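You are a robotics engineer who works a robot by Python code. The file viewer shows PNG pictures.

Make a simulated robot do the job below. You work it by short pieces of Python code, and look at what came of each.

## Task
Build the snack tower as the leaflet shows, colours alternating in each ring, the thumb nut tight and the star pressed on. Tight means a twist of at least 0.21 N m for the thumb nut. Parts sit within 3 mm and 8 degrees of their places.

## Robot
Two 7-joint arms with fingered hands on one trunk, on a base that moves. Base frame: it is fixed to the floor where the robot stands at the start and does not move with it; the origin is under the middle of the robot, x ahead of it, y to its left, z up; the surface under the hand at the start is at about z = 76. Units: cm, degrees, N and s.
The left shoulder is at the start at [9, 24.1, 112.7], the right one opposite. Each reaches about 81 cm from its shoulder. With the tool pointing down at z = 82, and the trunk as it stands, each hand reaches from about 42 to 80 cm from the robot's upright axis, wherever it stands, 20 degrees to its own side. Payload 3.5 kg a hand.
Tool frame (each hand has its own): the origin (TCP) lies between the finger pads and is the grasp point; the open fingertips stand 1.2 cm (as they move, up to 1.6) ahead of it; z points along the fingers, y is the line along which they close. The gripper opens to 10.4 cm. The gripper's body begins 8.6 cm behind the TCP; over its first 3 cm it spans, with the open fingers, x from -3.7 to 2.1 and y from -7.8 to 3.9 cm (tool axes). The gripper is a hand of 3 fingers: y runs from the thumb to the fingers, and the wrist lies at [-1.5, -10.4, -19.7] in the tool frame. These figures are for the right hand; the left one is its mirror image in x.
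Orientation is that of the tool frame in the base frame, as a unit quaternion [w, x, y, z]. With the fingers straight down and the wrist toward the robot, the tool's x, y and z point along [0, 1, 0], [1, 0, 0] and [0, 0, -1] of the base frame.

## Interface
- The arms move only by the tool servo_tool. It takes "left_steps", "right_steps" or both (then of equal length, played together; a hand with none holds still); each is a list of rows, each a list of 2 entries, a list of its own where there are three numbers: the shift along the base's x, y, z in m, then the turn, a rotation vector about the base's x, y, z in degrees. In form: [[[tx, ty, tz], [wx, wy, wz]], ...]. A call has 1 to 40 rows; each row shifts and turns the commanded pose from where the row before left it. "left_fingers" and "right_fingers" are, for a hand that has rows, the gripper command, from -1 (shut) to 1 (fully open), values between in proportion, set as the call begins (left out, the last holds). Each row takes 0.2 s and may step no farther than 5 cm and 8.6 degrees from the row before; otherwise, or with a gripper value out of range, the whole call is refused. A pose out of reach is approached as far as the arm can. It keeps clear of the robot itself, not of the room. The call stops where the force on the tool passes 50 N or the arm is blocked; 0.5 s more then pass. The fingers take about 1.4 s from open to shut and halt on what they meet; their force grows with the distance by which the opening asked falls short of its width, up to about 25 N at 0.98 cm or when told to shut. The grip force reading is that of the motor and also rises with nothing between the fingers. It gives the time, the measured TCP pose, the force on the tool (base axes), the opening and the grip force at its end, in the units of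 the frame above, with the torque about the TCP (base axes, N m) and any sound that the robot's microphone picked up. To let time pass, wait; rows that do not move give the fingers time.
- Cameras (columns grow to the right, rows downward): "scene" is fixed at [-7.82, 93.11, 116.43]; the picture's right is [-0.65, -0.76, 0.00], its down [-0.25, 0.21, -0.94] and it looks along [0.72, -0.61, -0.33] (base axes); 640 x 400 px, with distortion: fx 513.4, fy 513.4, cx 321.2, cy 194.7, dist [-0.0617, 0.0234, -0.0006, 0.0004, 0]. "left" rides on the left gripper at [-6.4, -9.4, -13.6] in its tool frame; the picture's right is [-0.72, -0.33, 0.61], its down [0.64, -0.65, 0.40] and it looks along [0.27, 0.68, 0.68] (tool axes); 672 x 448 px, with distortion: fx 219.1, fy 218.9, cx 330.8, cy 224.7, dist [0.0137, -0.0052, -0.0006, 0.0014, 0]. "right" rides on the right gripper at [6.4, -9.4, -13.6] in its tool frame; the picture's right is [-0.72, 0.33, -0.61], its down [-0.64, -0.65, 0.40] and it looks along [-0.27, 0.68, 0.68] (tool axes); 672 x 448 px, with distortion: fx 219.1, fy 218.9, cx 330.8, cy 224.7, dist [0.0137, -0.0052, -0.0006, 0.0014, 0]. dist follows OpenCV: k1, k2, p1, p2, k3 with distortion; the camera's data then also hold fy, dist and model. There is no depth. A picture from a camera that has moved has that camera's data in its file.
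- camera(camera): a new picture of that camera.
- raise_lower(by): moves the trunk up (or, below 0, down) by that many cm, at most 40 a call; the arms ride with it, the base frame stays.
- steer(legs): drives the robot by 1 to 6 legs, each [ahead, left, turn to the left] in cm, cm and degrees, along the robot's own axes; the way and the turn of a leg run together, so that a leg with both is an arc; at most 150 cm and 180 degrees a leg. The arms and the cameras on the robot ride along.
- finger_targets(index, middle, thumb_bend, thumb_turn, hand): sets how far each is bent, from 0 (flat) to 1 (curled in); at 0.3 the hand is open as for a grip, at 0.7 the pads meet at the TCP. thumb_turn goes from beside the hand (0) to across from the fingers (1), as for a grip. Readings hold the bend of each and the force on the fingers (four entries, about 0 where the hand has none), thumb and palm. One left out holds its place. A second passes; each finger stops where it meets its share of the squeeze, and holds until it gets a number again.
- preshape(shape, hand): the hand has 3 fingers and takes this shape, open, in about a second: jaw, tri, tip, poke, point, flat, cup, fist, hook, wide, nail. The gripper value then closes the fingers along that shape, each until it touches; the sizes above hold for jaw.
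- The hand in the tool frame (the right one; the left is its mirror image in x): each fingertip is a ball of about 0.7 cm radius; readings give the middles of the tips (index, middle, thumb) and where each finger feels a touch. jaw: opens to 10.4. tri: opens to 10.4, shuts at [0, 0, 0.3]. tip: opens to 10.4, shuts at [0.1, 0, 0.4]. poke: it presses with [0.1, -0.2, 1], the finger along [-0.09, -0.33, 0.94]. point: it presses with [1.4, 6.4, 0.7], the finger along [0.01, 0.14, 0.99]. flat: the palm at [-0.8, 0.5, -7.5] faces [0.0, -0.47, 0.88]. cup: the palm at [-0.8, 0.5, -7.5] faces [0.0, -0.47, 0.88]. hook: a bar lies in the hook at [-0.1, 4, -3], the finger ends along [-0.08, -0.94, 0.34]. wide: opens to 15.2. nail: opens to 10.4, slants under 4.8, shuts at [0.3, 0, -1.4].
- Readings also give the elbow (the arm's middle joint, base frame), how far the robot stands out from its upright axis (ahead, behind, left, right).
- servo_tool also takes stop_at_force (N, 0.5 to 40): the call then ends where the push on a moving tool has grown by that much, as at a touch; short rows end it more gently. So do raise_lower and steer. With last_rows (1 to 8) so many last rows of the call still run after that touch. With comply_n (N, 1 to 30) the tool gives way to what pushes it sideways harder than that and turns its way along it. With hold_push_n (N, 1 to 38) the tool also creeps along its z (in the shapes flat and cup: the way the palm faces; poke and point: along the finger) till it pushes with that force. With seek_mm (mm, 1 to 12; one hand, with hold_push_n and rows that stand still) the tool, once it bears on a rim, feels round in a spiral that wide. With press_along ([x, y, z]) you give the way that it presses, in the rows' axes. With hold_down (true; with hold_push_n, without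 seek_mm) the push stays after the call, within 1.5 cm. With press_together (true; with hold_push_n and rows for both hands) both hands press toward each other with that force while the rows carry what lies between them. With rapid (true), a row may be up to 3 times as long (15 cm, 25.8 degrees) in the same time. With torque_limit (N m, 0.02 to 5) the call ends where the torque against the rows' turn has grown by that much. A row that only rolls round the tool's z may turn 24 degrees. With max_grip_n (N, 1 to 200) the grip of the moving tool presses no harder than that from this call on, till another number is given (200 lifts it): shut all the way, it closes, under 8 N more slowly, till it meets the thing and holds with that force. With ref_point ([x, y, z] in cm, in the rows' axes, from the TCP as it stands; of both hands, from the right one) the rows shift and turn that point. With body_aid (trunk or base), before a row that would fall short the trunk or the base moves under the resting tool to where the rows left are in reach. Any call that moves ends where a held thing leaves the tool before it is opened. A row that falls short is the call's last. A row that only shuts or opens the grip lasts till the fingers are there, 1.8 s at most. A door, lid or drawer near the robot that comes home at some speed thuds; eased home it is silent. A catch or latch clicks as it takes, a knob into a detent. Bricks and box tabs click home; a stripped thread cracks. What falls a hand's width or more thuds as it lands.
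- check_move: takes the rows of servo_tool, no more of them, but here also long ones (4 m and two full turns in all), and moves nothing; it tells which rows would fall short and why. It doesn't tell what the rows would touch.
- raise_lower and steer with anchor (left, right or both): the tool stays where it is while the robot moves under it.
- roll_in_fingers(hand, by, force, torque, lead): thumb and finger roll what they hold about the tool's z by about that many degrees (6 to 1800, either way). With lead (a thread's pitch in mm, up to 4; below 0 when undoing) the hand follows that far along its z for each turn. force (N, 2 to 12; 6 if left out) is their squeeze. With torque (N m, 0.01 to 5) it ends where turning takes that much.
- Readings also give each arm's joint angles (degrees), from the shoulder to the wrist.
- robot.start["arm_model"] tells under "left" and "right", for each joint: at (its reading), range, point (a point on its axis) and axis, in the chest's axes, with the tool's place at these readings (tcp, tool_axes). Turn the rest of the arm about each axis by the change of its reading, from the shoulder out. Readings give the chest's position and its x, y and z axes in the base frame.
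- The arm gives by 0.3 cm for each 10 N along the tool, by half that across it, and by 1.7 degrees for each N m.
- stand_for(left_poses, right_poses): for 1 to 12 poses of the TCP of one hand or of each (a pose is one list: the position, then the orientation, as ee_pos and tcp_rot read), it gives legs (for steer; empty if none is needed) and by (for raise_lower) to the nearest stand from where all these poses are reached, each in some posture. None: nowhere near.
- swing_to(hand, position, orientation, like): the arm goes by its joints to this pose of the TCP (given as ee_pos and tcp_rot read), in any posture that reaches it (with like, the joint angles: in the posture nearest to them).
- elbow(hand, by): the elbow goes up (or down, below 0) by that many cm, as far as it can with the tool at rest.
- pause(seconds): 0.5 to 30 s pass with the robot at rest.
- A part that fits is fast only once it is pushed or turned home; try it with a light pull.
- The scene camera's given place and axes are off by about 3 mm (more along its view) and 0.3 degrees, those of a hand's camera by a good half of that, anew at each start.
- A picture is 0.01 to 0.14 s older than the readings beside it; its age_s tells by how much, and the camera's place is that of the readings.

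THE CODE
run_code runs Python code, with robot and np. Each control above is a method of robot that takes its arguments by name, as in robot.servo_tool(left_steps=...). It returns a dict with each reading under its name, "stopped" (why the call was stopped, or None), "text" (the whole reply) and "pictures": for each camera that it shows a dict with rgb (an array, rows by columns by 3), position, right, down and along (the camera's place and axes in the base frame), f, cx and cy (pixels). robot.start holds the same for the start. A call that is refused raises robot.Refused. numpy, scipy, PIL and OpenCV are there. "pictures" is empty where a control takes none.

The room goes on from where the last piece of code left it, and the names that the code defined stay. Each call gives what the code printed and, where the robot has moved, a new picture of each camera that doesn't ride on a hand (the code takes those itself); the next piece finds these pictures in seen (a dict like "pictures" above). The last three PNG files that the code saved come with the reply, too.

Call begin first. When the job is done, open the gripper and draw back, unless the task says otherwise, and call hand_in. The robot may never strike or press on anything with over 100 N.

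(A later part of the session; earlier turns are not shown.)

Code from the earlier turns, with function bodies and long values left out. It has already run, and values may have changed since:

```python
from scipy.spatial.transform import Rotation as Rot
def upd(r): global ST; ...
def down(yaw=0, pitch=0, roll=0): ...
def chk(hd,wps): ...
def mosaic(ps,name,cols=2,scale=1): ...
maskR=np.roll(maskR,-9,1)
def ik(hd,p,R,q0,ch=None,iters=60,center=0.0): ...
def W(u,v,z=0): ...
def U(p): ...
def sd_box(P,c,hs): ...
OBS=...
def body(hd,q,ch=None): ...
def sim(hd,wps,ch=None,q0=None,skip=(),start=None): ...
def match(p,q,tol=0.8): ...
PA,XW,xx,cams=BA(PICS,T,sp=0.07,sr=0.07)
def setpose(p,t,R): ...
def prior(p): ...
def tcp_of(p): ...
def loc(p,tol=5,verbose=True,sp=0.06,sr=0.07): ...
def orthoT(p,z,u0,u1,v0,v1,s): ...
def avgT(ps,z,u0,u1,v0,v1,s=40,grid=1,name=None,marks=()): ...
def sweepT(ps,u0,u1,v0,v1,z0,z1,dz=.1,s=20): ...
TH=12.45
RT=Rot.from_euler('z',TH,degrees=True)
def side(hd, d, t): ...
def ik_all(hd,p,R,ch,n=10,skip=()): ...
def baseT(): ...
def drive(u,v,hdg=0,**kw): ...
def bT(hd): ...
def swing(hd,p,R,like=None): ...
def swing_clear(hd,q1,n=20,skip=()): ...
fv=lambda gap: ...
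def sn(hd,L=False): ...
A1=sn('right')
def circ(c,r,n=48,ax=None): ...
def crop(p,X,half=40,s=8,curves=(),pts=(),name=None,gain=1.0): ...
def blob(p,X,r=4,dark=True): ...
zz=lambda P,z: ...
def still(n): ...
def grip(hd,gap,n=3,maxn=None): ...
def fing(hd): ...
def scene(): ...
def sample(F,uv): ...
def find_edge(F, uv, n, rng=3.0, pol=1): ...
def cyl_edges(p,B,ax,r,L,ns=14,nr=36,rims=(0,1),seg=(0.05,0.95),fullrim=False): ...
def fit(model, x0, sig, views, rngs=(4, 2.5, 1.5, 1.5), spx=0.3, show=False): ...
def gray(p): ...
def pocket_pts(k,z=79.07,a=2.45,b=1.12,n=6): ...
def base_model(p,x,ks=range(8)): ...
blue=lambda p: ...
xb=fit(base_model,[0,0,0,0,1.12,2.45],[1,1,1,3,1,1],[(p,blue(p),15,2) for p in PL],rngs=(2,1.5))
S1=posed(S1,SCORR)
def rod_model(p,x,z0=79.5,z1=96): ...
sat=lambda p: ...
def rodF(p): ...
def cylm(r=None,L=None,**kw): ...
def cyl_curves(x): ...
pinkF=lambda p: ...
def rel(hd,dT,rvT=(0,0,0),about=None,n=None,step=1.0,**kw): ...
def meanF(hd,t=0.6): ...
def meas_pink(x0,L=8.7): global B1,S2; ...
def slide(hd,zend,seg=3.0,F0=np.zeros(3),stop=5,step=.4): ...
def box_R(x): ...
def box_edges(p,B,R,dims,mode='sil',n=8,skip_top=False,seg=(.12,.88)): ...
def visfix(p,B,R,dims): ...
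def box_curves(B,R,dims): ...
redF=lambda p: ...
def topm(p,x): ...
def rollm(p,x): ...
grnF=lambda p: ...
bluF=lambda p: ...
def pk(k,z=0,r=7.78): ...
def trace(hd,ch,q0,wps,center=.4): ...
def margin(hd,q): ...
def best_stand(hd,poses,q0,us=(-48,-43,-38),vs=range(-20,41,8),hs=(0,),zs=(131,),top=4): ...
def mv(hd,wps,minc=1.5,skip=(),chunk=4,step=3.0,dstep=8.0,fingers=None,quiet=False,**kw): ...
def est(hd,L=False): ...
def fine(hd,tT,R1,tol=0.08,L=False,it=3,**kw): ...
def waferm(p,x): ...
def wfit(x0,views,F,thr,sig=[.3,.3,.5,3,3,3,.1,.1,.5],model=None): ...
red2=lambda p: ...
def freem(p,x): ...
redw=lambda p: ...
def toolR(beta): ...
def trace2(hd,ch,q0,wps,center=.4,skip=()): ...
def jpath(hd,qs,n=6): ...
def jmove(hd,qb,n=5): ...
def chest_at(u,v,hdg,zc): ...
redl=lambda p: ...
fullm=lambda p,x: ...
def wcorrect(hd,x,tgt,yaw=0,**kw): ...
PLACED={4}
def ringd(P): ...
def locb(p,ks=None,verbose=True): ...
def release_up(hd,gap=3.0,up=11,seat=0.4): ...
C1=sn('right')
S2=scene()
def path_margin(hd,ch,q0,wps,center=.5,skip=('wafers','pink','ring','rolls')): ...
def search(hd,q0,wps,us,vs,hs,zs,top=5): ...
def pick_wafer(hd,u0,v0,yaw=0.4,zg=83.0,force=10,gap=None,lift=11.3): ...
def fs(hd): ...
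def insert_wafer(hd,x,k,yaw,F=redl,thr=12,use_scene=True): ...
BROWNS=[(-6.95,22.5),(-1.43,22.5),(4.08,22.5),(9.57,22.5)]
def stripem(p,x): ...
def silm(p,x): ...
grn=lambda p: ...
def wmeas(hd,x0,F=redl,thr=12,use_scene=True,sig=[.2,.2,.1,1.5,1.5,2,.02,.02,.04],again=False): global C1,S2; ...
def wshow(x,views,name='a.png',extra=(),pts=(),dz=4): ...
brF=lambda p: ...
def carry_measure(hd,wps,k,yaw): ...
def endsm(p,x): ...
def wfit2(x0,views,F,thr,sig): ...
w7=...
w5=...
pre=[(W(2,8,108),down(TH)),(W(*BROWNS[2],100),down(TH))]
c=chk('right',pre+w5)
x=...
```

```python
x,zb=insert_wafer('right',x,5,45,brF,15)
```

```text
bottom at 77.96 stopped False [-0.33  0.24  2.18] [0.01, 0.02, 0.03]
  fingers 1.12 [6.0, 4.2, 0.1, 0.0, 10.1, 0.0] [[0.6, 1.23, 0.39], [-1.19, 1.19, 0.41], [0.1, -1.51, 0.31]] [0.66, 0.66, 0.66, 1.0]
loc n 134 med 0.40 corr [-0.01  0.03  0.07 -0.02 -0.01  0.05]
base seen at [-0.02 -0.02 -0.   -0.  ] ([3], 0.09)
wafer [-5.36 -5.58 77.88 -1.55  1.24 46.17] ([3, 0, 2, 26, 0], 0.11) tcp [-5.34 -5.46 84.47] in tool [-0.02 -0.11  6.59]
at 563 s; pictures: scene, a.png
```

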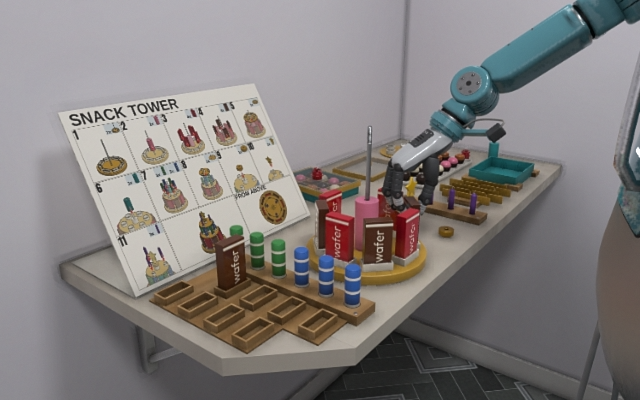

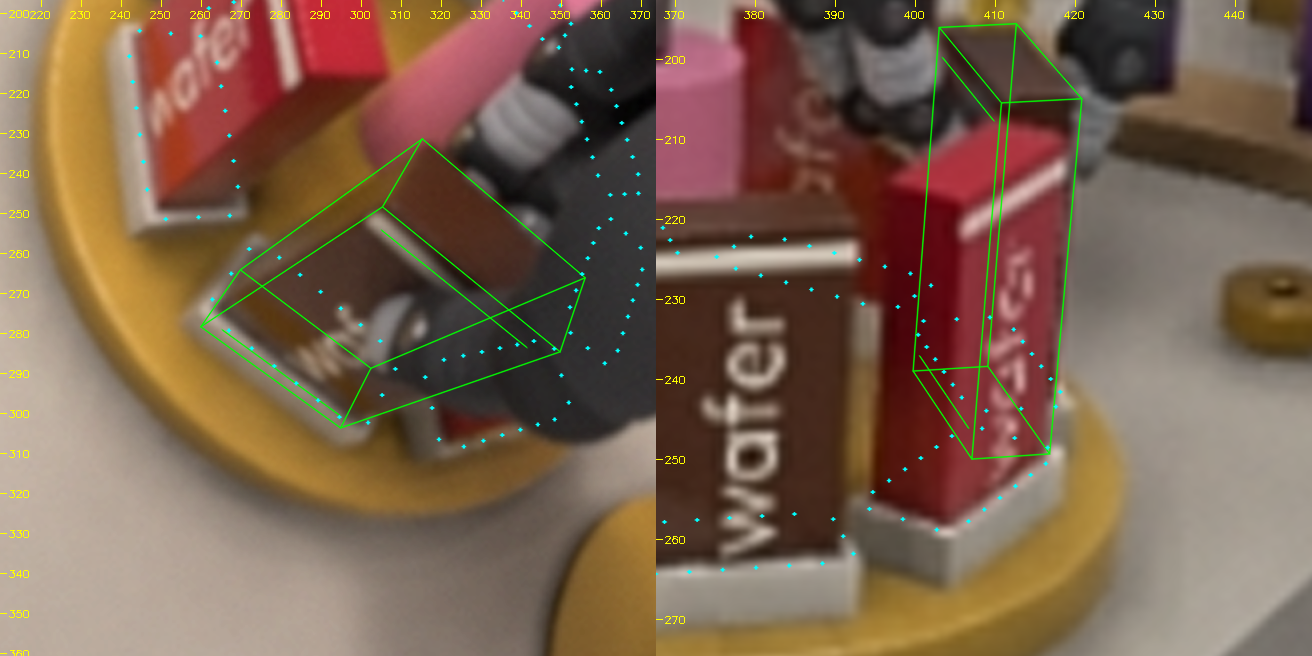

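```python
release_up('right',seat=.1); PLACED.add(5)
ok=mv('right',[(W(-9,-1,96),down(TH+35)),(W(-8,10,96),down(TH+15)),(W(-4,20,97),down(TH))])
x=None
if ok:
    drive(-42,19,16); bT('right'); bT('left')
    c=chk('right',[(W(*BROWNS[3],96),down(TH))]+w7); print(c); print(sim('right',[(W(*BROWNS[3],96),down(TH))]+w7,skip=('wafers','pink','ring')))
    if c.startswith('every'):
        ok=pick_wafer('right',*BROWNS[3],force=10,lift=11.5); fs('right')
        if ok: x=carry_measure('right',w7[2:4],7,135)
```

```text
seat [-5.36 -5.52 84.53] False [-0.27  0.27  1.92]
3.08 [0.0, 0.0, 0.1, 0.0, 0.0, 0.0]
right T [-5.19 -5.46 95.25] yaw 47.1 z [ 0.01 -0.01 -1.  ] F [0.6, -0.2, 0.0] gap 3.1 gf 0.0 J [  79.   71. -102.   93.  106.  -31.  -35.] elb [-35. -23. 127.] stop: None
   worst (2.1, 'rod', 'f2')
right T [-3.89 19.67 96.96] yaw 0.1 z [-0. -0. -1.] F [0.5, -0.2, -0.3] gap 3.1 gf 0.0 J [ 74.  32. -93. 106.  33. -77.  86.] elb [-22.  -8. 121.] stop: None
   worst (2.8, 'rod', 'f2')
base [-42.4   19.47  16.25] None [55.4, 24.0, 60.2, 43.5]
right T [ 8.1  22.54 96.99] yaw 13.0 z [ 0. -0. -1.] F [0.1, 0.8, 0.3] gap 3.1 gf 0.1 J [ 74.  32. -93. 106.  33. -77.  86.] elb [ -4.  -9. 122.] stop: None
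left T [ -9.48  66.58 109.86] yaw 22.0 z [ 0. -0. -1.] F [-0.4, 0.8, 0.6] gap 2.86 gf 0.0 J [ 56.  78. -51. 123.  57. -71.  52.] elb [-46.  74. 127.] stop: None
every row is in reach
right fingertips at the last pose, as now bent (base frame): [[53.6, 31.0, 83.9], [54.6, 32.5, 83.9], [57.8, 29.1, 84.0]]
((2.3, 'rod', 'f2'), np.float64(0.02), array([  65.,   50., -100.,   56.,  128.,  -73., -128.]))
right T [ 9.72 22.66 88.26] yaw 0.3 z [-0.01 -0.   -1.  ] F [0.0, -0.2, -0.7] gap 3.19 gf 0.0 J [ 65.  24. -95.  90.  25. -75.  96.] elb [ -5.  -5. 117.] stop: None
   worst (4.6, 'wafers', 'f1')
hover [ 9.66 22.51 86.48]
at [ 9.64 22.49 83.08]
1.48 [6.4, 2.6, 0.0, 0.0, 8.8, 0.1] [[0.62, 1.05, 0.41], [-1.05, 1.24, 0.26], [0.01, -1.78, 0.15]] [ 0.26 -0.16  0.14]
right T [ 9.5  22.63 94.74] yaw 0.2 z [-0. -0. -1.] F [-0.1, 0.3, 0.0] gap 1.48 gf 10.3 J [ 70.  27. -91.  99.  30. -83.  94.] elb [ -4.  -6. 119.] stop: None
   worst (6.3, 'rolls', 'f1')
  fingers 1.48 [6.1, 2.8, 0.0, 0.0, 9.0, 0.0] [[0.62, 1.05, 0.41], [-1.18, 1.22, 0.25], [0.01, -1.78, 0.15]] [0.67, 0.66, 0.63, 1.0]
right T [ 5.81 -6.02 94.36] yaw 135.2 z [-0. -0. -1.] F [0.3, 0.7, -1.1] gap 1.43 gf 10.3 J [  76.   61.  -97.   73.  124.  -80. -117.] elb [ -9. -22. 125.] stop: None
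   worst (2.8, 'rod', 'f2')
  fingers 1.43 [6.6, 2.4, 0.0, 0.0, 8.9, 0.0] [[0.62, 1.05, 0.41], [-1.01, 1.25, 0.36], [0.0, -1.67, 0.34]] [0.68, 0.67, 0.62, 1.0]
right T [ 5.45 -5.33 86.58] yaw 135.0 z [-0. -0. -1.] F [0.2, -0.5, -0.9] gap 1.43 gf 9.9 J [  66.   53.  -96.   62.  124.  -75. -124.] elb [ -8. -19. 121.] stop: None
   worst (2.3, 'rod', 'f2')
  fingers 1.43 [6.1, 2.9, 0.0, 0.0, 9.1, 0.0] [[0.62, 1.05, 0.41], [-1.18, 1.21, 0.33], [0.0, -1.67, 0.34]] [0.68, 0.67, 0.62, 1.0]
loc n 41 med 0.60 corr [ 0.01  0.01  0.06 -0.01 -0.01  0.02]
base seen at [0. 0. 0. 0.] ([0], nan)
wafer [  5.46  -5.48  79.95   1.07   0.43 133.65] ([0, 0, 0, 27, 2], 0.21) tcp [ 5.43 -5.25 86.54] in tool [ 0.12 -0.19  6.59]
target [ 5.5  -5.52  0.  ]
at 602 s; pictures: scene, a.png
```

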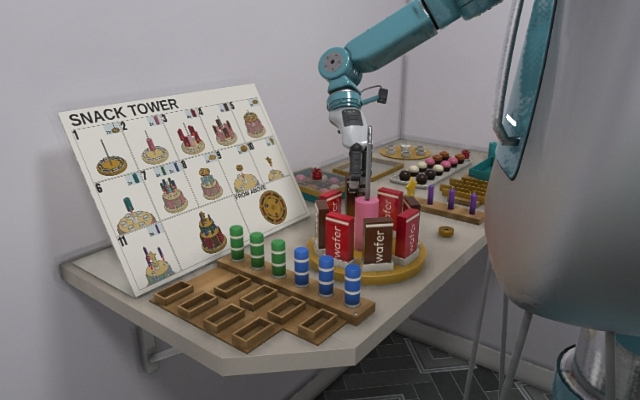

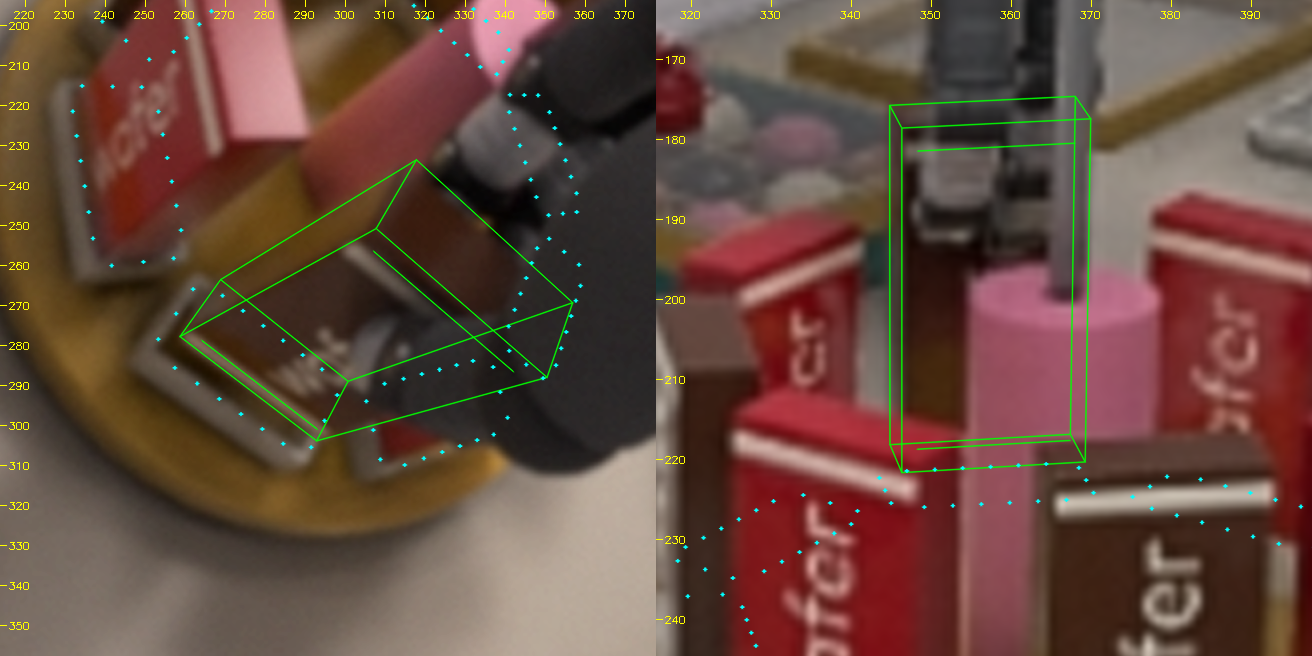

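```python
C1={**C1,'rgb':np.clip(C1['rgb']*2.0,0,255).astype(np.uint8)}
C1=locb(C1,ks=[6,7])
t,R=tcp_of(C1); b=U(t+R.apply([0.1,-.4,6.62]))
x=wmeas('right',[*b,0,0,134],brF,15,again=True,sig=[.15,.15,.06,1.5,1.5,2,.02,.02,.04]); 
wshow(x,[{**C1,'rgb':(C1['rgb']*.7).astype(np.uint8)},S2],pts=base_model(None,xb)[0],dz=3)
```

```text
base seen at [-0.01 -0.07  0.   -0.01] ([7], 0.12)
wafer [  5.46  -5.5   79.92   1.69  -0.31 134.  ] ([10, 13, 9, 27, 2], 0.14) tcp [ 5.45 -5.18 86.54] in tool [ 0.19 -0.24  6.62]
at 602 s; pictures: a.png
```

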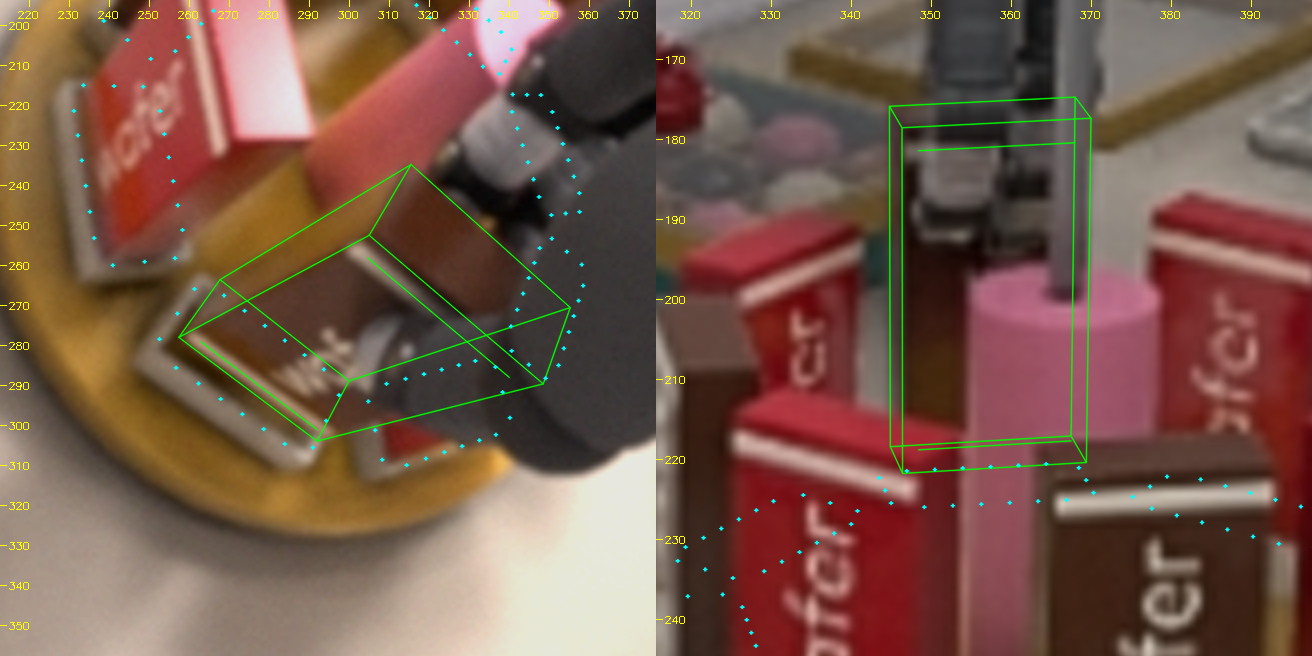

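```python
x,zb=insert_wafer('right',x,7,135,brF,15)
```

```text
bottom at 77.93 stopped False [-0.2   0.44 -0.18] [-0.02, -0.01, 0.02]
  fingers 1.39 [5.4, 3.2, 0.0, 0.0, 8.5, 0.0] [[0.56, 1.1, 0.45], [-1.2, 1.21, 0.32], [-0.03, -1.76, 0.29]] [0.67, 0.67, 0.63, 1.0]
loc n 17 med 0.52 corr [-0.02  0.05 -0.01 -0.04 -0.02  0.03]
base seen at [0. 0. 0. 0.] ([0], nan)
wafer [  5.61  -5.55  77.86  -1.18   0.11 134.96] ([1, 0, 3, 14, 4], 0.14) tcp [ 5.3  -5.31 84.51] in tool [ 0.04 -0.27  6.65]
at 608 s; pictures: scene, a.png
```

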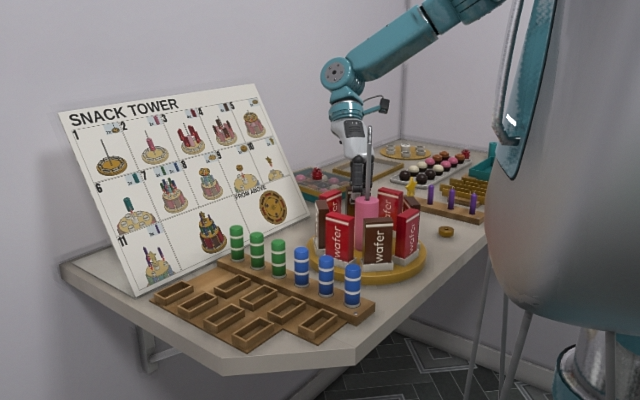

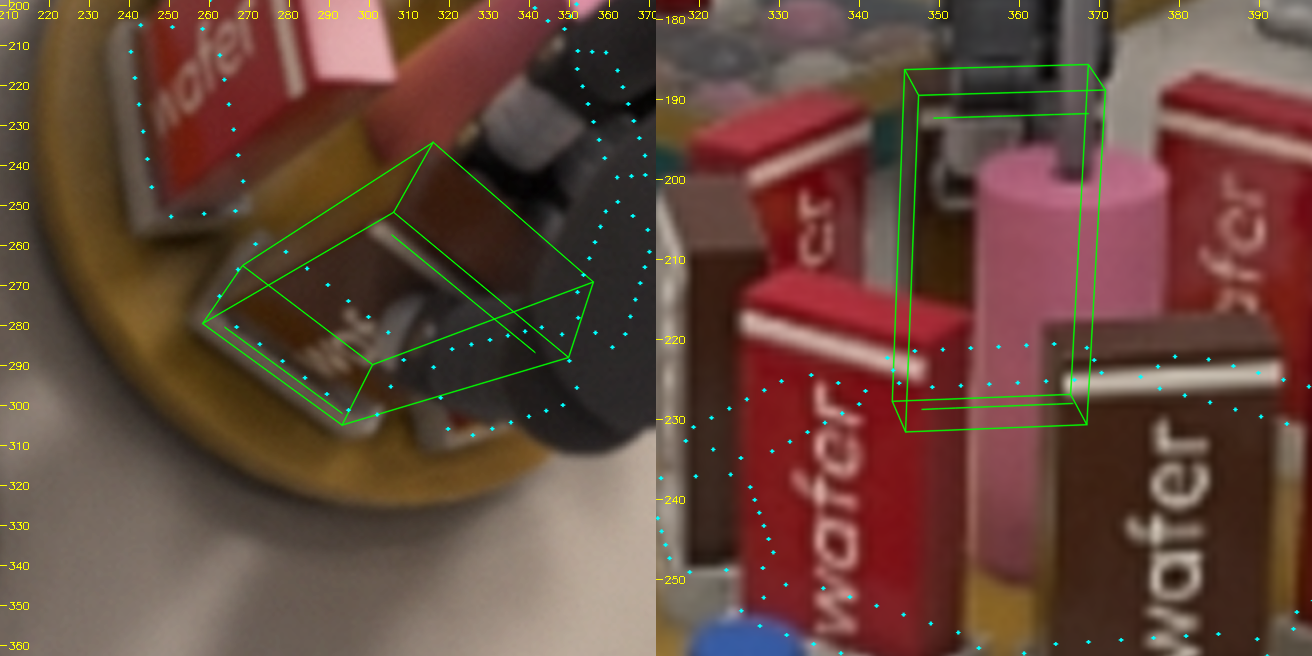

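```python
release_up('right',seat=.4); PLACED.add(7)
ok=mv('right',[(W(8,-7,104),None),(W(12,-10,106),down(TH+60,-10))],minc=1); G1=sn('right',True)
ok=mv('right',[(W(13,-6,106),down(TH+10,-15))],minc=1); G2=sn('right',True); S2=scene()
def rectk(k,r=7.78,a=.88,b=2.16):
    return [tuple(Rot.from_euler('z',45*k,degrees=True).apply([r+i*a,j*b,0])[:2]+[0,-.02]) for i,j in ((-1,-1),(1,-1),(1,1),(-1,1))]
mosaic([avgT([q],86.22,-11,11,-11,11,28,grid=0,marks=[rectk(k) for k in range(8)]) for q in (G1,G2)],'a.png')
crop(S2,W(0,0,84),70,6,[np.array([W(*c,86.22) for c in rectk(k)+rectk(k)[:1]]) for k in range(8)],name='b.png');
```

```text
seat [ 5.39 -5.24 84.53] True [-0.39  0.34  0.88]
3.01 [0.0, 0.1, 0.0, 0.1, 0.0, 0.0]
right T [ 5.33 -5.29 95.5 ] yaw 135.5 z [ 0.02 -0.01 -1.  ] F [0.1, -0.1, 0.2] gap 3.01 gf 0.1 J [  77.   63.  -96.   79.  122.  -79. -114.] elb [-10. -23. 126.] stop: None
   worst (1.9, 'rod', 'f2')
right T [ 12.04 -10.11 105.85] yaw 60.0 z [-0.09 -0.15 -0.98] F [0.0, 0.4, 0.9] gap 3.01 gf 0.0 J [ 88.  79. -90.  93. 104. -62. -34.] elb [-15. -28. 130.] stop: None
   worst (3.5, 'rod', 'f1')
loc n 112 med 0.33 corr [-0.01  0.02  0.02 -0.03 -0.05  0.  ]
right T [ 13.19  -5.92 106.04] yaw 9.6 z [-0.26 -0.05 -0.97] F [0.3, 0.1, -0.2] gap 3.01 gf 0.1 J [ 89.  73. -91. 102.  74. -68.  40.] elb [-13. -26. 130.] stop: None
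   worst (14.9, 'rod', 'th1')
loc n 303 med 0.42 corr [ 0.01  0.11  0.1  -0.04  0.03 -0.  ]
at 622 s; pictures: scene, a.png, b.png
```

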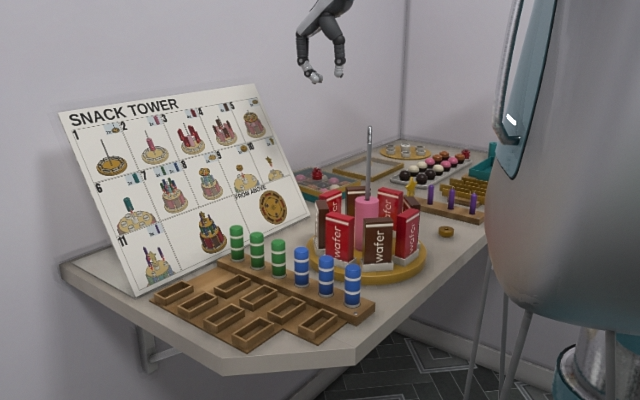

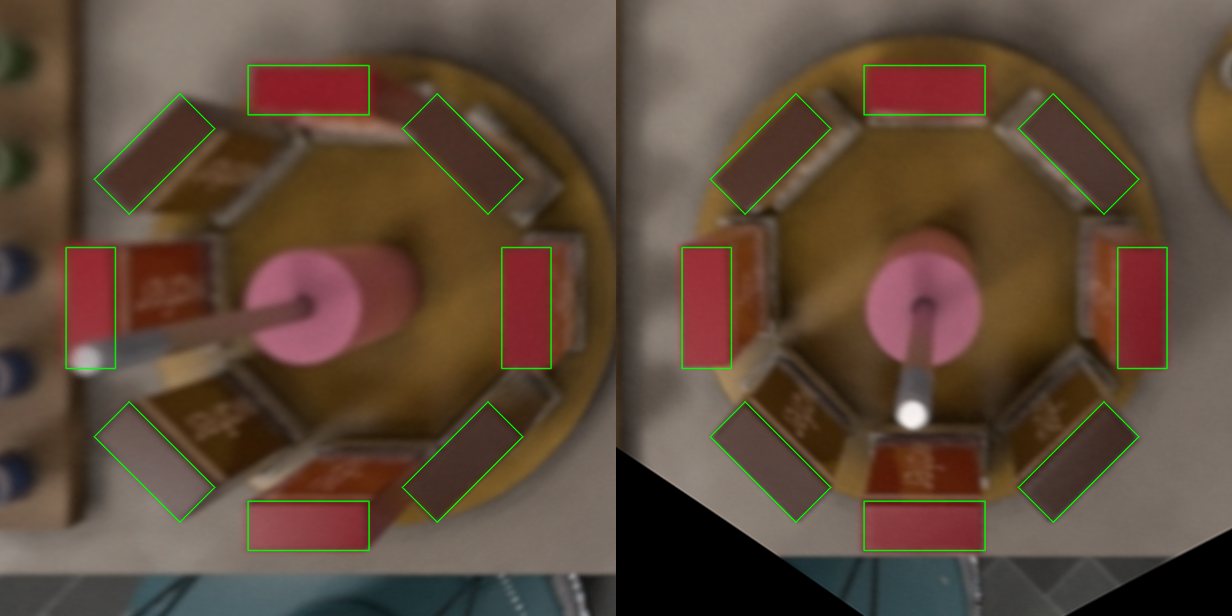

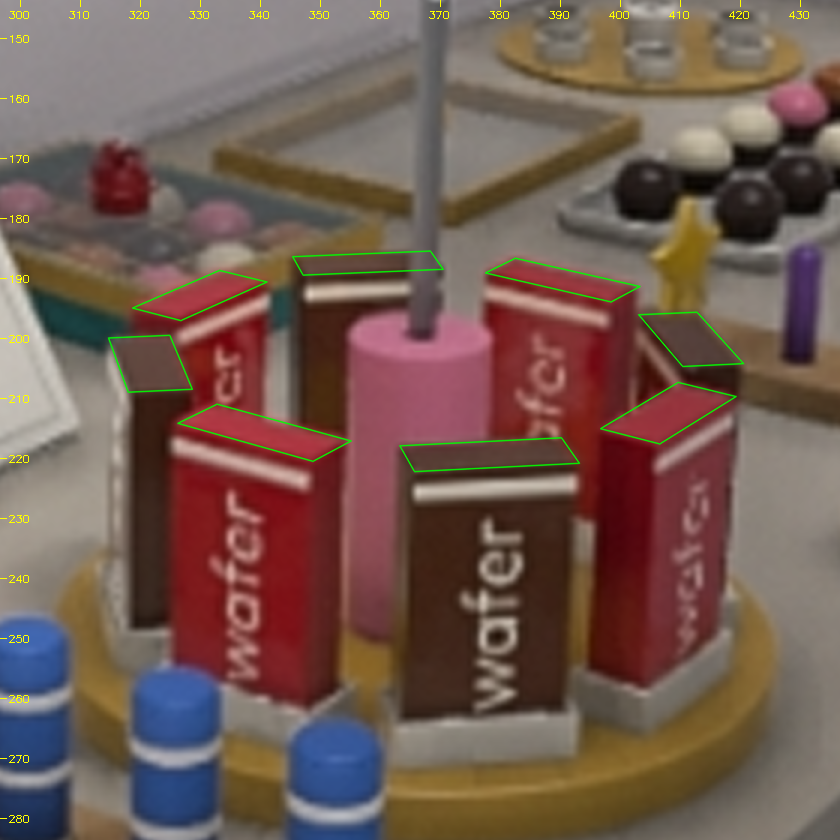

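```python
OBS.pop('wafers'); OBS['racks']=lambda P:sd_box(P,[4,26,76.5],[13,6.5,1.2])
def circs(p,cs,n=24):
    X=[];Tn=[];O=[]
    for c,r in cs:
        a=np.linspace(0,2*np.pi,n,endpoint=False); o=np.c_[np.cos(a),np.sin(a),0*a]; X.append(c+r*o); Tn.append(np.c_[-o[:,1],o[:,0],0*a]); O.append(o)
    return np.vstack(X),np.vstack(Tn),np.vstack(O)
def cupsm(p,x): return circs(p,[(W(x[0]+x[4]*np.cos(np.radians(x[3]+60*k)),x[1]+x[4]*np.sin(np.radians(x[3]+60*k)),x[2]),x[5]) for k in range(6)],16)
vsM=[PA[6],PA[8],A1,PA[5],PA[7],PA[10],PA[13]]
xc=fit(cupsm,[28.7,-67.3,77.4,0,5.3,1.35],[1,1,1,10,1,1],[(p,blue(p),8,2) for p in vsM],rngs=(2,1.5,1.5)); print('cups',xc,fit.info)
xh=fit(lambda p,x:cyl_edges(p,W(x[0],x[1],x[2]-2),np.array([0,0,1.]),x[3],2,ns=4,rims=(1,),seg=(.6,.95)),[28.7,-67.3,78.5,1.35],[1,1,1,1],[(p,blue(p),15,1) for p in vsM],rngs=(2,1.5,1.5)); print('hub',xh,fit.info)
yel=lambda p:p['rgb'][...,0].astype(float)-p['rgb'][...,2]
xd=fit(lambda p,x:cyl_edges(p,W(x[0],x[1],75.72),np.array([0,0,1.]),x[3],x[2]-75.72,ns=0,nr=80),[28.7,-67.3,76.1,7.9],[1,1,.3,1],[(p,yel(p),10,1) for p in vsM+[S1]],rngs=(2,1.5,1.5)); print('disc',xd,fit.info)
Rm=side('right',0,32); Gm=W(28.7,-67.3,78.0)
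search('right',[30,5,-20,70,-45,-85,130],[(Gm+[0,0,10],Rm),(Gm,Rm),(Gm+[0,0,12],Rm),(W(16,-58,95),Rm)],(-40,-36),(-36,-31),(0,-10),(112,118,124))
```

```text
cups [ 28.64 -67.27  77.78  -0.     5.18   1.27] ([90, 91, 96, 81, 87, 96, 83], 0.18)
hub [ 28.69 -67.3   78.65   1.39] ([26, 26, 26, 26, 26, 26, 26], 0.14)
disc [ 28.9  -67.45  76.51   7.68] ([74, 72, 75, 72, 71, 52, 63, 63], 0.45)
   (14.8, (-36, -31, 0, 124), array([ 22.,  -8.,  -8., 111., -47., -98.,  90.]), (-2.0, 'low', 'f1'))
   (12.0, (-40, -31, 0, 118), array([  35.,  -11.,   -6.,  110.,  -50., -103.,   82.]), (-2.0, 'low', 'f1'))
   (11.3, (-36, -36, 0, 124), array([  23.,  -12.,  -15.,  108.,  -52., -100.,   95.]), (-2.0, 'low', 'f1'))
   (10.4, (-36, -31, 0, 118), array([  29.,  -12.,   -7.,  119.,  -53., -105.,   78.]), (-2.0, 'low', 'f1'))
   (9.5, (-36, -31, -10, 118), array([  34.,  -14.,  -18.,  108.,  -48., -105.,   85.]), (-2.0, 'low', 'f1'))
at 622 s; pictures: none, as the robot has not moved
```

```python
ok=mv('right',[(W(13,-4,109),down(TH+10,0))])
drive(-48,-8,0); bT('right'); bT('left')
tp=(W(8,-32,106),Rm); qb,e=ik('right',tp[0],tp[1],[33,8,-21,105,-30,-105,101]); print(qb,e)
jpath('right',[np.array(ST['right_joint angles']),qb],6)
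```

```text
right T [ 12.89  -3.99 108.93] yaw 10.1 z [ 0.01  0.   -1.  ] F [0.5, 0.3, 0.2] gap 3.01 gf 0.1 J [ 88.  80. -89. 117.  59. -61.  52.] elb [-16. -28. 130.] stop: None
   worst (15.2, 'rod', 'th1')
base [-48.32  -7.73  -1.05] None [52.7, 24.0, 60.2, 59.6]
right T [ -2.21 -46.33 108.71] yaw -6.8 z [ 0.  0. -1.] F [0.4, -0.5, -0.2] gap 3.01 gf 0.1 J [ 88.  79. -89. 117.  59. -61.  52.] elb [-37. -61. 130.] stop: None
left T [ -2.93  27.83 109.86] yaw 5.0 z [-0. -0. -1.] F [0.5, 0.3, -0.1] gap 2.86 gf 0.1 J [ 55.  78. -50. 123.  57. -71.  52.] elb [-36.  45. 127.] stop: None
[  37.99    1.88  -22.93   96.18  -32.92 -109.55  103.74] 0.007182799601868483
[ 80.  66. -78. 114.  44. -69.  61.] [  4. -43. 111.] (17.3, 'side', 'elbow') body 28.2
[ 71.  54. -67. 110.  28. -77.  69.] [  9. -38. 113.] (21.1, 'side', 'elbow') body 26.5
[ 63.  41. -56. 107.  13. -85.  78.] [ 12. -33. 114.] (24.4, 'back', 'f1') body 24.2
[ 55.  28. -45. 103.  -2. -93.  86.] [ 13. -31. 114.] (24.1, 'back', 'f1') body 21.0
[  46.   15.  -34.  100.  -18. -101.   95.] [ 12. -31. 112.] (24.0, 'candles', 'elbow') body 17.0
[  38.    2.  -23.   96.  -33. -110.  104.] [  8. -32. 106.] (21.1, 'candles', 'elbow') body 12.3
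at 627 s; pictures: scene
```

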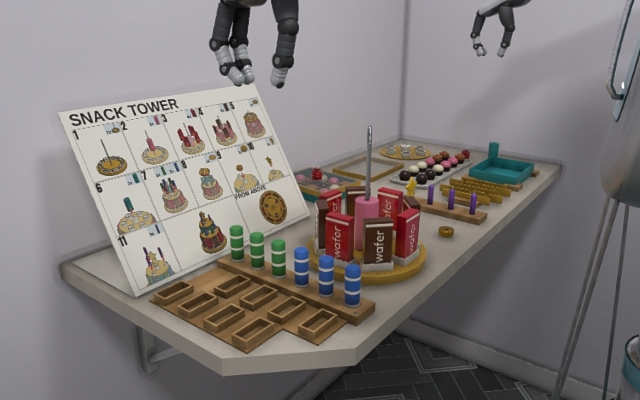

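```python
ok=jmove('right',qb,2) and mv('left',(W(-3,30,121),down(TH)))
if ok:
    drive(-37.5,-31,0); r=upd(robot.raise_lower(by=-8)); bT('right'); bT('left'); print(ST['chest position'],ST['stands out'])
    Gm=W(28.67,-67.29,78.1); zd=Rm.apply([0,0,1])
    print(chk('right',[(Gm-10*zd+[0,0,3],Rm),(Gm-5*zd,Rm),(Gm,Rm),(Gm+[0,0,12],Rm)])); print(sim('right',[(Gm-10*zd+[0,0,3],Rm),(Gm-5*zd,Rm)]))
```

```text
right T [ 12.07 -33.41 114.5 ] yaw -28.8 z [ 0.44 -0.02 -0.9 ] F [-0.7, 0.3, 1.0] gap 3.01 gf 0.0 J [ 62.  40. -53. 107.  12. -86.  76.] elb [-23. -50. 119.] stop: None
right T [  7.96 -31.96 105.88] yaw -89.9 z [ 0.53  0.   -0.85] F [0.0, 0.1, -0.3] gap 3.01 gf 0.0 J [  38.    4.  -25.   96.  -31. -110.  106.] elb [-25. -33. 108.] stop: None
left T [ -2.68  30.09 121.06] yaw -0.1 z [ 0. -0. -1.] F [0.6, -0.5, 1.3] gap 2.86 gf 0.0 J [ 68.  78. -41. 116.  74. -84.  34.] elb [-35.  45. 129.] stop: None
   worst (30.6, 'rod', 'f1')
base [-37.11 -31.24   0.45] None [58.5, 24.0, 60.1, 30.7]
right T [ 19.66 -54.08  98.05] yaw -88.5 z [ 0.53  0.01 -0.85] F [0.0, 0.4, -0.2] gap 3.01 gf 0.1 J [  39.    4.  -25.  101.  -32. -113.  105.] elb [-12. -56.  98.] stop: None
left T [  7.49   7.57 113.29] yaw 1.2 z [ 0.  0. -1.] F [-0.6, -0.4, 0.5] gap 2.86 gf 0.0 J [ 56.  77. -23. 120.  73. -88.  35.] elb [-24.  22. 120.] stop: None
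[23.59, -3.35, 122.94] [58.5, 24.0, 60.3, 30.9]
every row is in reach
right fingertips at the last pose, as now bent (base frame): [[93.1, -27.1, 90.0], [91.7, -27.4, 89.1], [91.5, -22.8, 89.7]]
((2.3, 'low', 'f1'), np.float64(0.0), array([ 37.,  13., -17.,  67., -25., -75., 115.]))
at 636 s; pictures: scene
```

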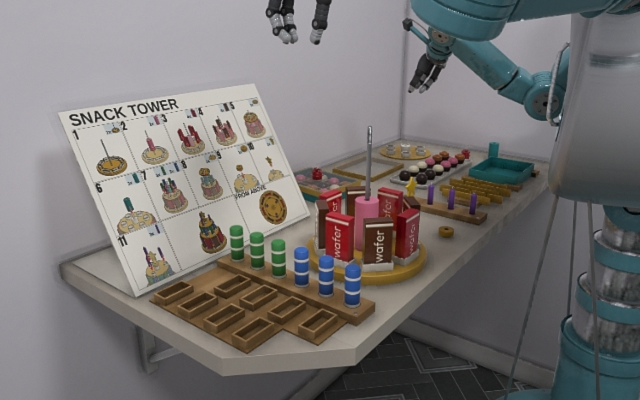

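```python
ok=mv('right',[(Gm-10*zd+[0,0,3],Rm)],fingers=fv(4.4)); H1=sn('right')
ok=ok and mv('right',[(Gm-5*zd,Rm)]); H2=sn('right')
for q in (H1,H2): q['mask']=maskR
x1=fit(cupsm,xc,[.5,.5,.15,3,.1,.1],[(p,blue(p),8,2) for p in (H1,H2)],rngs=(3,2,1.5)); print('cups',x1,fit.info)
cv=[circ(W(x1[0]+x1[4]*np.cos(np.radians(x1[3]+60*k)),x1[1]+x1[4]*np.sin(np.radians(x1[3]+60*k)),x1[2]),x1[5]) for k in range(6)]+[circ(W(x1[0],x1[1],78.65),1.39),circ(W(x1[0],x1[1],76.2),7.8)]
mosaic([crop(q,W(*x1[:3]),110,3,cv,gain=1.3) for q in (H1,H2)],'a.png')
```

```text
right T [ 23.43 -67.53  89.58] yaw -89.9 z [ 0.53  0.   -0.85] F [0.2, 0.4, 0.7] gap 4.34 gf 0.1 J [ 34.  15. -14.  86. -22. -89. 107.] elb [-15. -62.  98.] stop: None
   worst (9.2, 'low', 'f1')
right T [ 26.15 -67.37  82.35] yaw -89.9 z [ 0.53  0.   -0.85] F [0.1, -0.1, 0.1] gap 4.34 gf 0.0 J [ 37.  12. -15.  67. -26. -75. 115.] elb [-13. -61.  99.] stop: None
   worst (2.3, 'low', 'f1')
cups [ 28.73 -67.41  77.5    0.06   5.24   1.29] ([64, 54], 0.07)
at 640 s; pictures: scene, a.png
```

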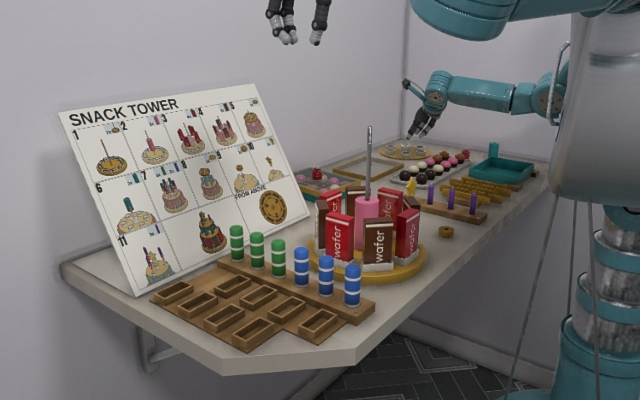

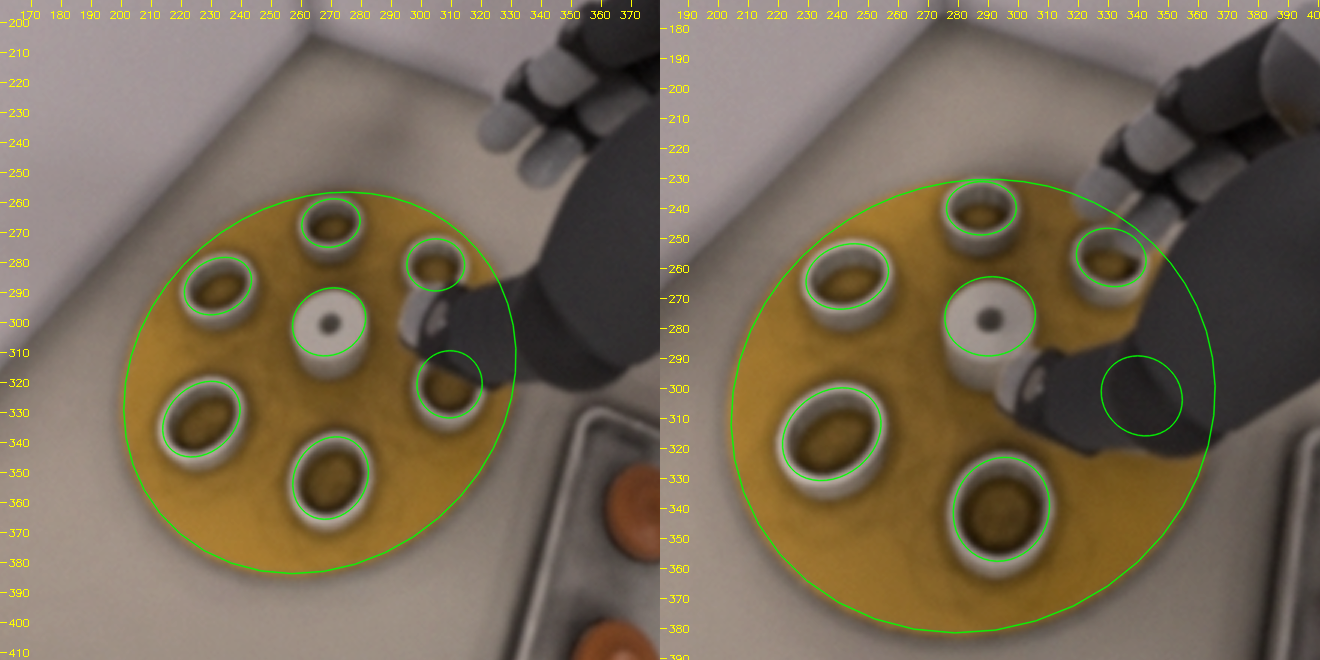

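```python
tg=np.array([28.68,-67.46,78.0])
t,R,p=est('right'); r=rel('right',tg+[0,0,1.5]-t,step=.7,stop_at_force=3)
t,R,p=fine('right',tg+[0,0,1.0],Rm,tol=.13,stop_at_force=3); print(t)
r=rel('right',tg-t,step=.25,stop_at_force=2.5); bT('right'); fing('right')
t,R,p=est('right'); print(t)
if not r['stopped'] and np.linalg.norm(t-tg)<.3:
    grip('right',None,n=6,maxn=12); fing('right'); print(meanF('right'))
    H3=sn('right'); crop(H3,W(*x1[:3]),130,3,cv,gain=1.3,name='a.png')
```

```text
[ 28.81 -67.5   78.9 ]
right T [ 28.42 -67.35  78.23] yaw -90.1 z [ 0.53 -0.   -0.85] F [0.2, -0.1, 1.9] gap 4.34 gf 0.1 J [ 44.   9. -16.  46. -29. -63. 122.] elb [-10. -59. 101.] stop: stopped in row 4 (right hand): the force on the tool changed by as much as was asked; the commanded pose now lies on the row's line, as far along as the tool got
{'force': [0.2, -0.1, 1.9], 'mean force': [0.16, 0.08, 0.06], 'ft_torque': [-0.09, -0.01, 0.05], 'finger_gap': 4.34, 'gripper_force': 0.1, 'bend': [0.53, 0.53, 0.53, 1.0], 'finger forces': [0.1, 2.1, 0.0, 0.0, 0.0, 0.1], 'fingertips': [[0.64, 2.86, 0.38], [-1.11, 2.87, 0.42], [0.05, -2.95, 0.26]], 'touch': [None, [-1.71, 4.05, -0.25], None]}
[ 28.37 -67.4   78.26]
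at 648 s; pictures: scene
```

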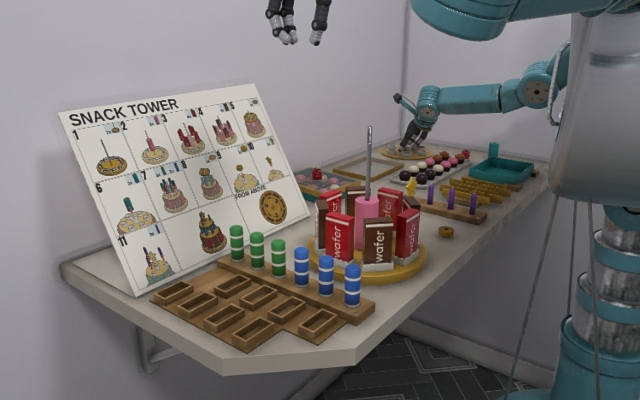

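```python
rel('right',[.2,0,.4],n=2); grip('right',3.4,n=3); t,R,p=est('right'); print(t); fs('right')
x2=fit(cupsm,x1,[.5,.5,.03,3,.01,.01],[({**p,'mask':maskR},blue(p),8,2)],rngs=(3,2,1.5)); print('cups',x2,fit.info)
tg=np.array([x2[0]-.03,x2[1]-.05,78.05])
r=rel('right',tg-t,step=.2,stop_at_force=2.5); bT('right'); fs('right')
t,R,p=est('right'); print(t-tg)
if not r['stopped'] and np.linalg.norm(t-tg)<.33:
    grip('right',None,n=6,maxn=12); fing('right'); print(meanF('right'))
    H3=sn('right'); crop(H3,W(*x1[:3]),130,3,cv,gain=1.3,name='a.png')
```

```text
[ 28.57 -67.44  78.63]
  fingers 3.39 [0.0, 0.1, 0.0, 0.0, 0.0, 0.1] [[0.59, 2.31, 0.4], [-1.14, 2.41, 0.46], [-0.01, -2.5, 0.28]] [0.58, 0.57, 0.58, 1.0]
cups [ 28.31 -67.69  77.51  -1.52   5.25   1.29] ([46], 0.07)
right T [ 28.45 -67.53  78.2 ] yaw -90.1 z [ 0.53 -0.   -0.85] F [0.7, 0.5, 1.0] gap 3.38 gf 0.0 J [ 44.   9. -16.  46. -29. -63. 122.] elb [-10. -59. 101.] stop: stopped in row 4 (right hand): the force on the tool changed by as much as was asked; the commanded pose now lies on the row's line, as far along as the tool got
  fingers 3.38 [0.1, 1.0, 0.1, 0.0, 0.0, 0.0] [[0.59, 2.31, 0.4], [-1.14, 2.41, 0.46], [-0.01, -2.5, 0.28]] [0.58, 0.57, 0.58, 1.0]
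[0.14 0.22 0.25]
at 652 s; pictures: scene
```

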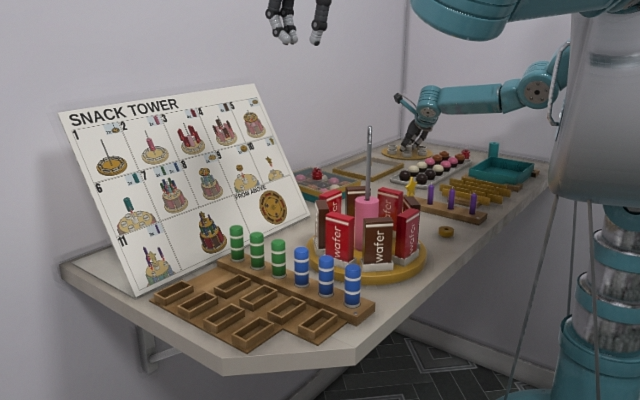

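```python
tc=ST['right_touch']; print(tc,ST['right_finger forces'])
t,R=tcp_of(p)
x2=fit(cupsm,x2,[.5,.5,.03,3,.01,.01],[({**p,'mask':maskR},blue(p),8,2)],rngs=(3,2,1.5)); print('cups',x2,fit.info)
if tc[1]: print(U(t+R.apply(tc[1]))-[x2[0],x2[1],0])
def platec(x,zh=1.05,zp=-1.3): return [circ(W(x[0]+x[4]*np.cos(np.radians(x[3]+60*k)),x[1]+x[4]*np.sin(np.radians(x[3]+60*k)),x[2]),x[5]) for k in range(6)]+[circ(W(x[0],x[1],x[2]+zh),1.39),circ(W(x[0],x[1],x[2]+zp),7.8)]
crop(p,W(*x2[:3]),110,4,platec(x2),gain=1.3,name='a.png');
```

```text
[None, [-1.77, 3.89, -0.32], None] [0.0, 1.6, 0.1, 0.1, 0.1, 0.0]
cups [ 28.28 -67.69  77.51  -1.85   5.25   1.3 ] ([47], 0.09)
[-1.53 -3.73 77.64]
at 652 s; pictures: a.png
```

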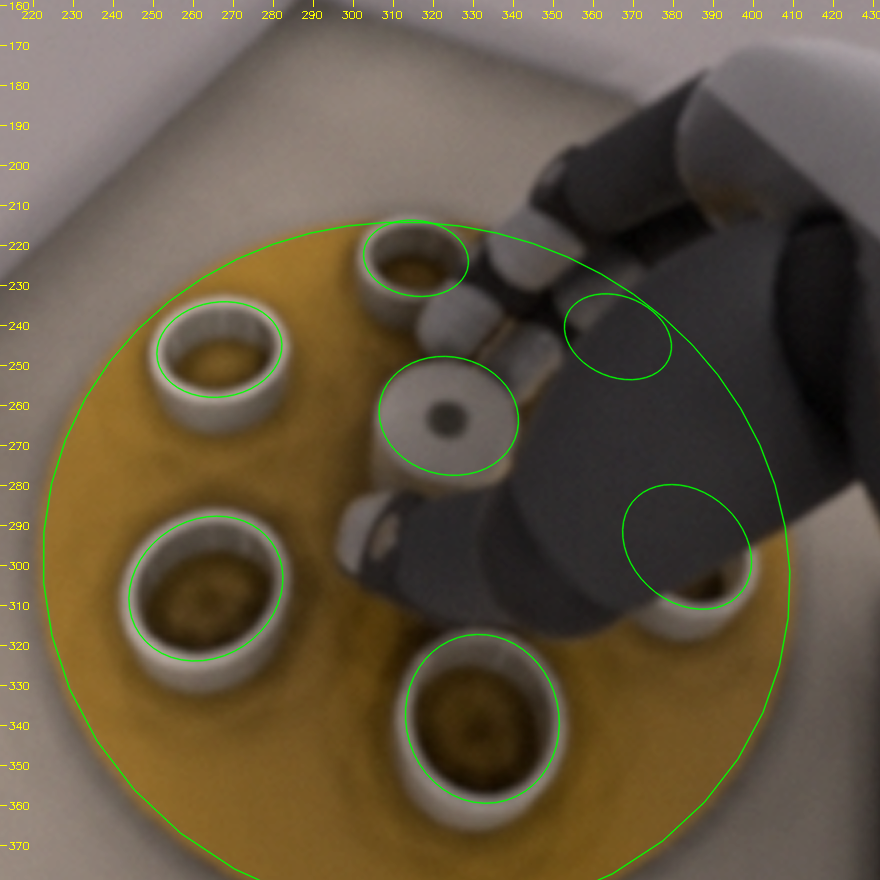

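```python
rel('right',[0,0,1.6],n=3)
Rm=side('right',16,29)
tg=np.array([x2[0],x2[1],78.0])+RT.inv().apply(Rm.apply([0,0.05,0]))-0.05*np.array([.96,.28,0])
t,R,p=fine('right',tg+[0,0,1.6],Rm,tol=.12,stop_at_force=3); print(t-tg)
r=rel('right',tg-t,step=.2,stop_at_force=2); bT('right'); fs('right')
t,R,p=est('right'); print(t-tg,ST.get('right_touch'))
x2=fit(cupsm,x2,[.5,.5,.03,3,.01,.01],[({**p,'mask':maskR},blue(p),8,2)],rngs=(3,2,1.5)); print('cups',x2,fit.info)
crop(p,W(*x2[:3]),110,4,platec(x2),gain=1.3,name='a.png');
```

```text
[-0.06 -0.02  1.6 ]
right T [ 28.37 -67.92  78.24] yaw -74.0 z [ 0.47  0.13 -0.88] F [-0.2, 0.8, 1.3] gap 3.36 gf 0.0 J [ 40.  14. -16.  54. -18. -56. 102.] elb [-12. -62. 100.] stop: stopped in row 9 (right hand): the force on the tool changed by as much as was asked; the commanded pose now lies on the row's line, as far along as the tool got
  fingers 3.36 [0.0, 1.4, 0.0, 0.0, 0.1, 0.1] [[0.61, 2.38, 0.36], [-1.14, 2.41, 0.46], [-0.01, -2.5, 0.28]] [0.58, 0.57, 0.58, 1.0]
[ 0.14 -0.19  0.25] [None, [-1.51, 2.17, 1.3], None]
cups [ 28.27 -67.78  77.55  -2.1    5.26   1.3 ] ([46], 0.08)
at 659 s; pictures: scene, a.png
```

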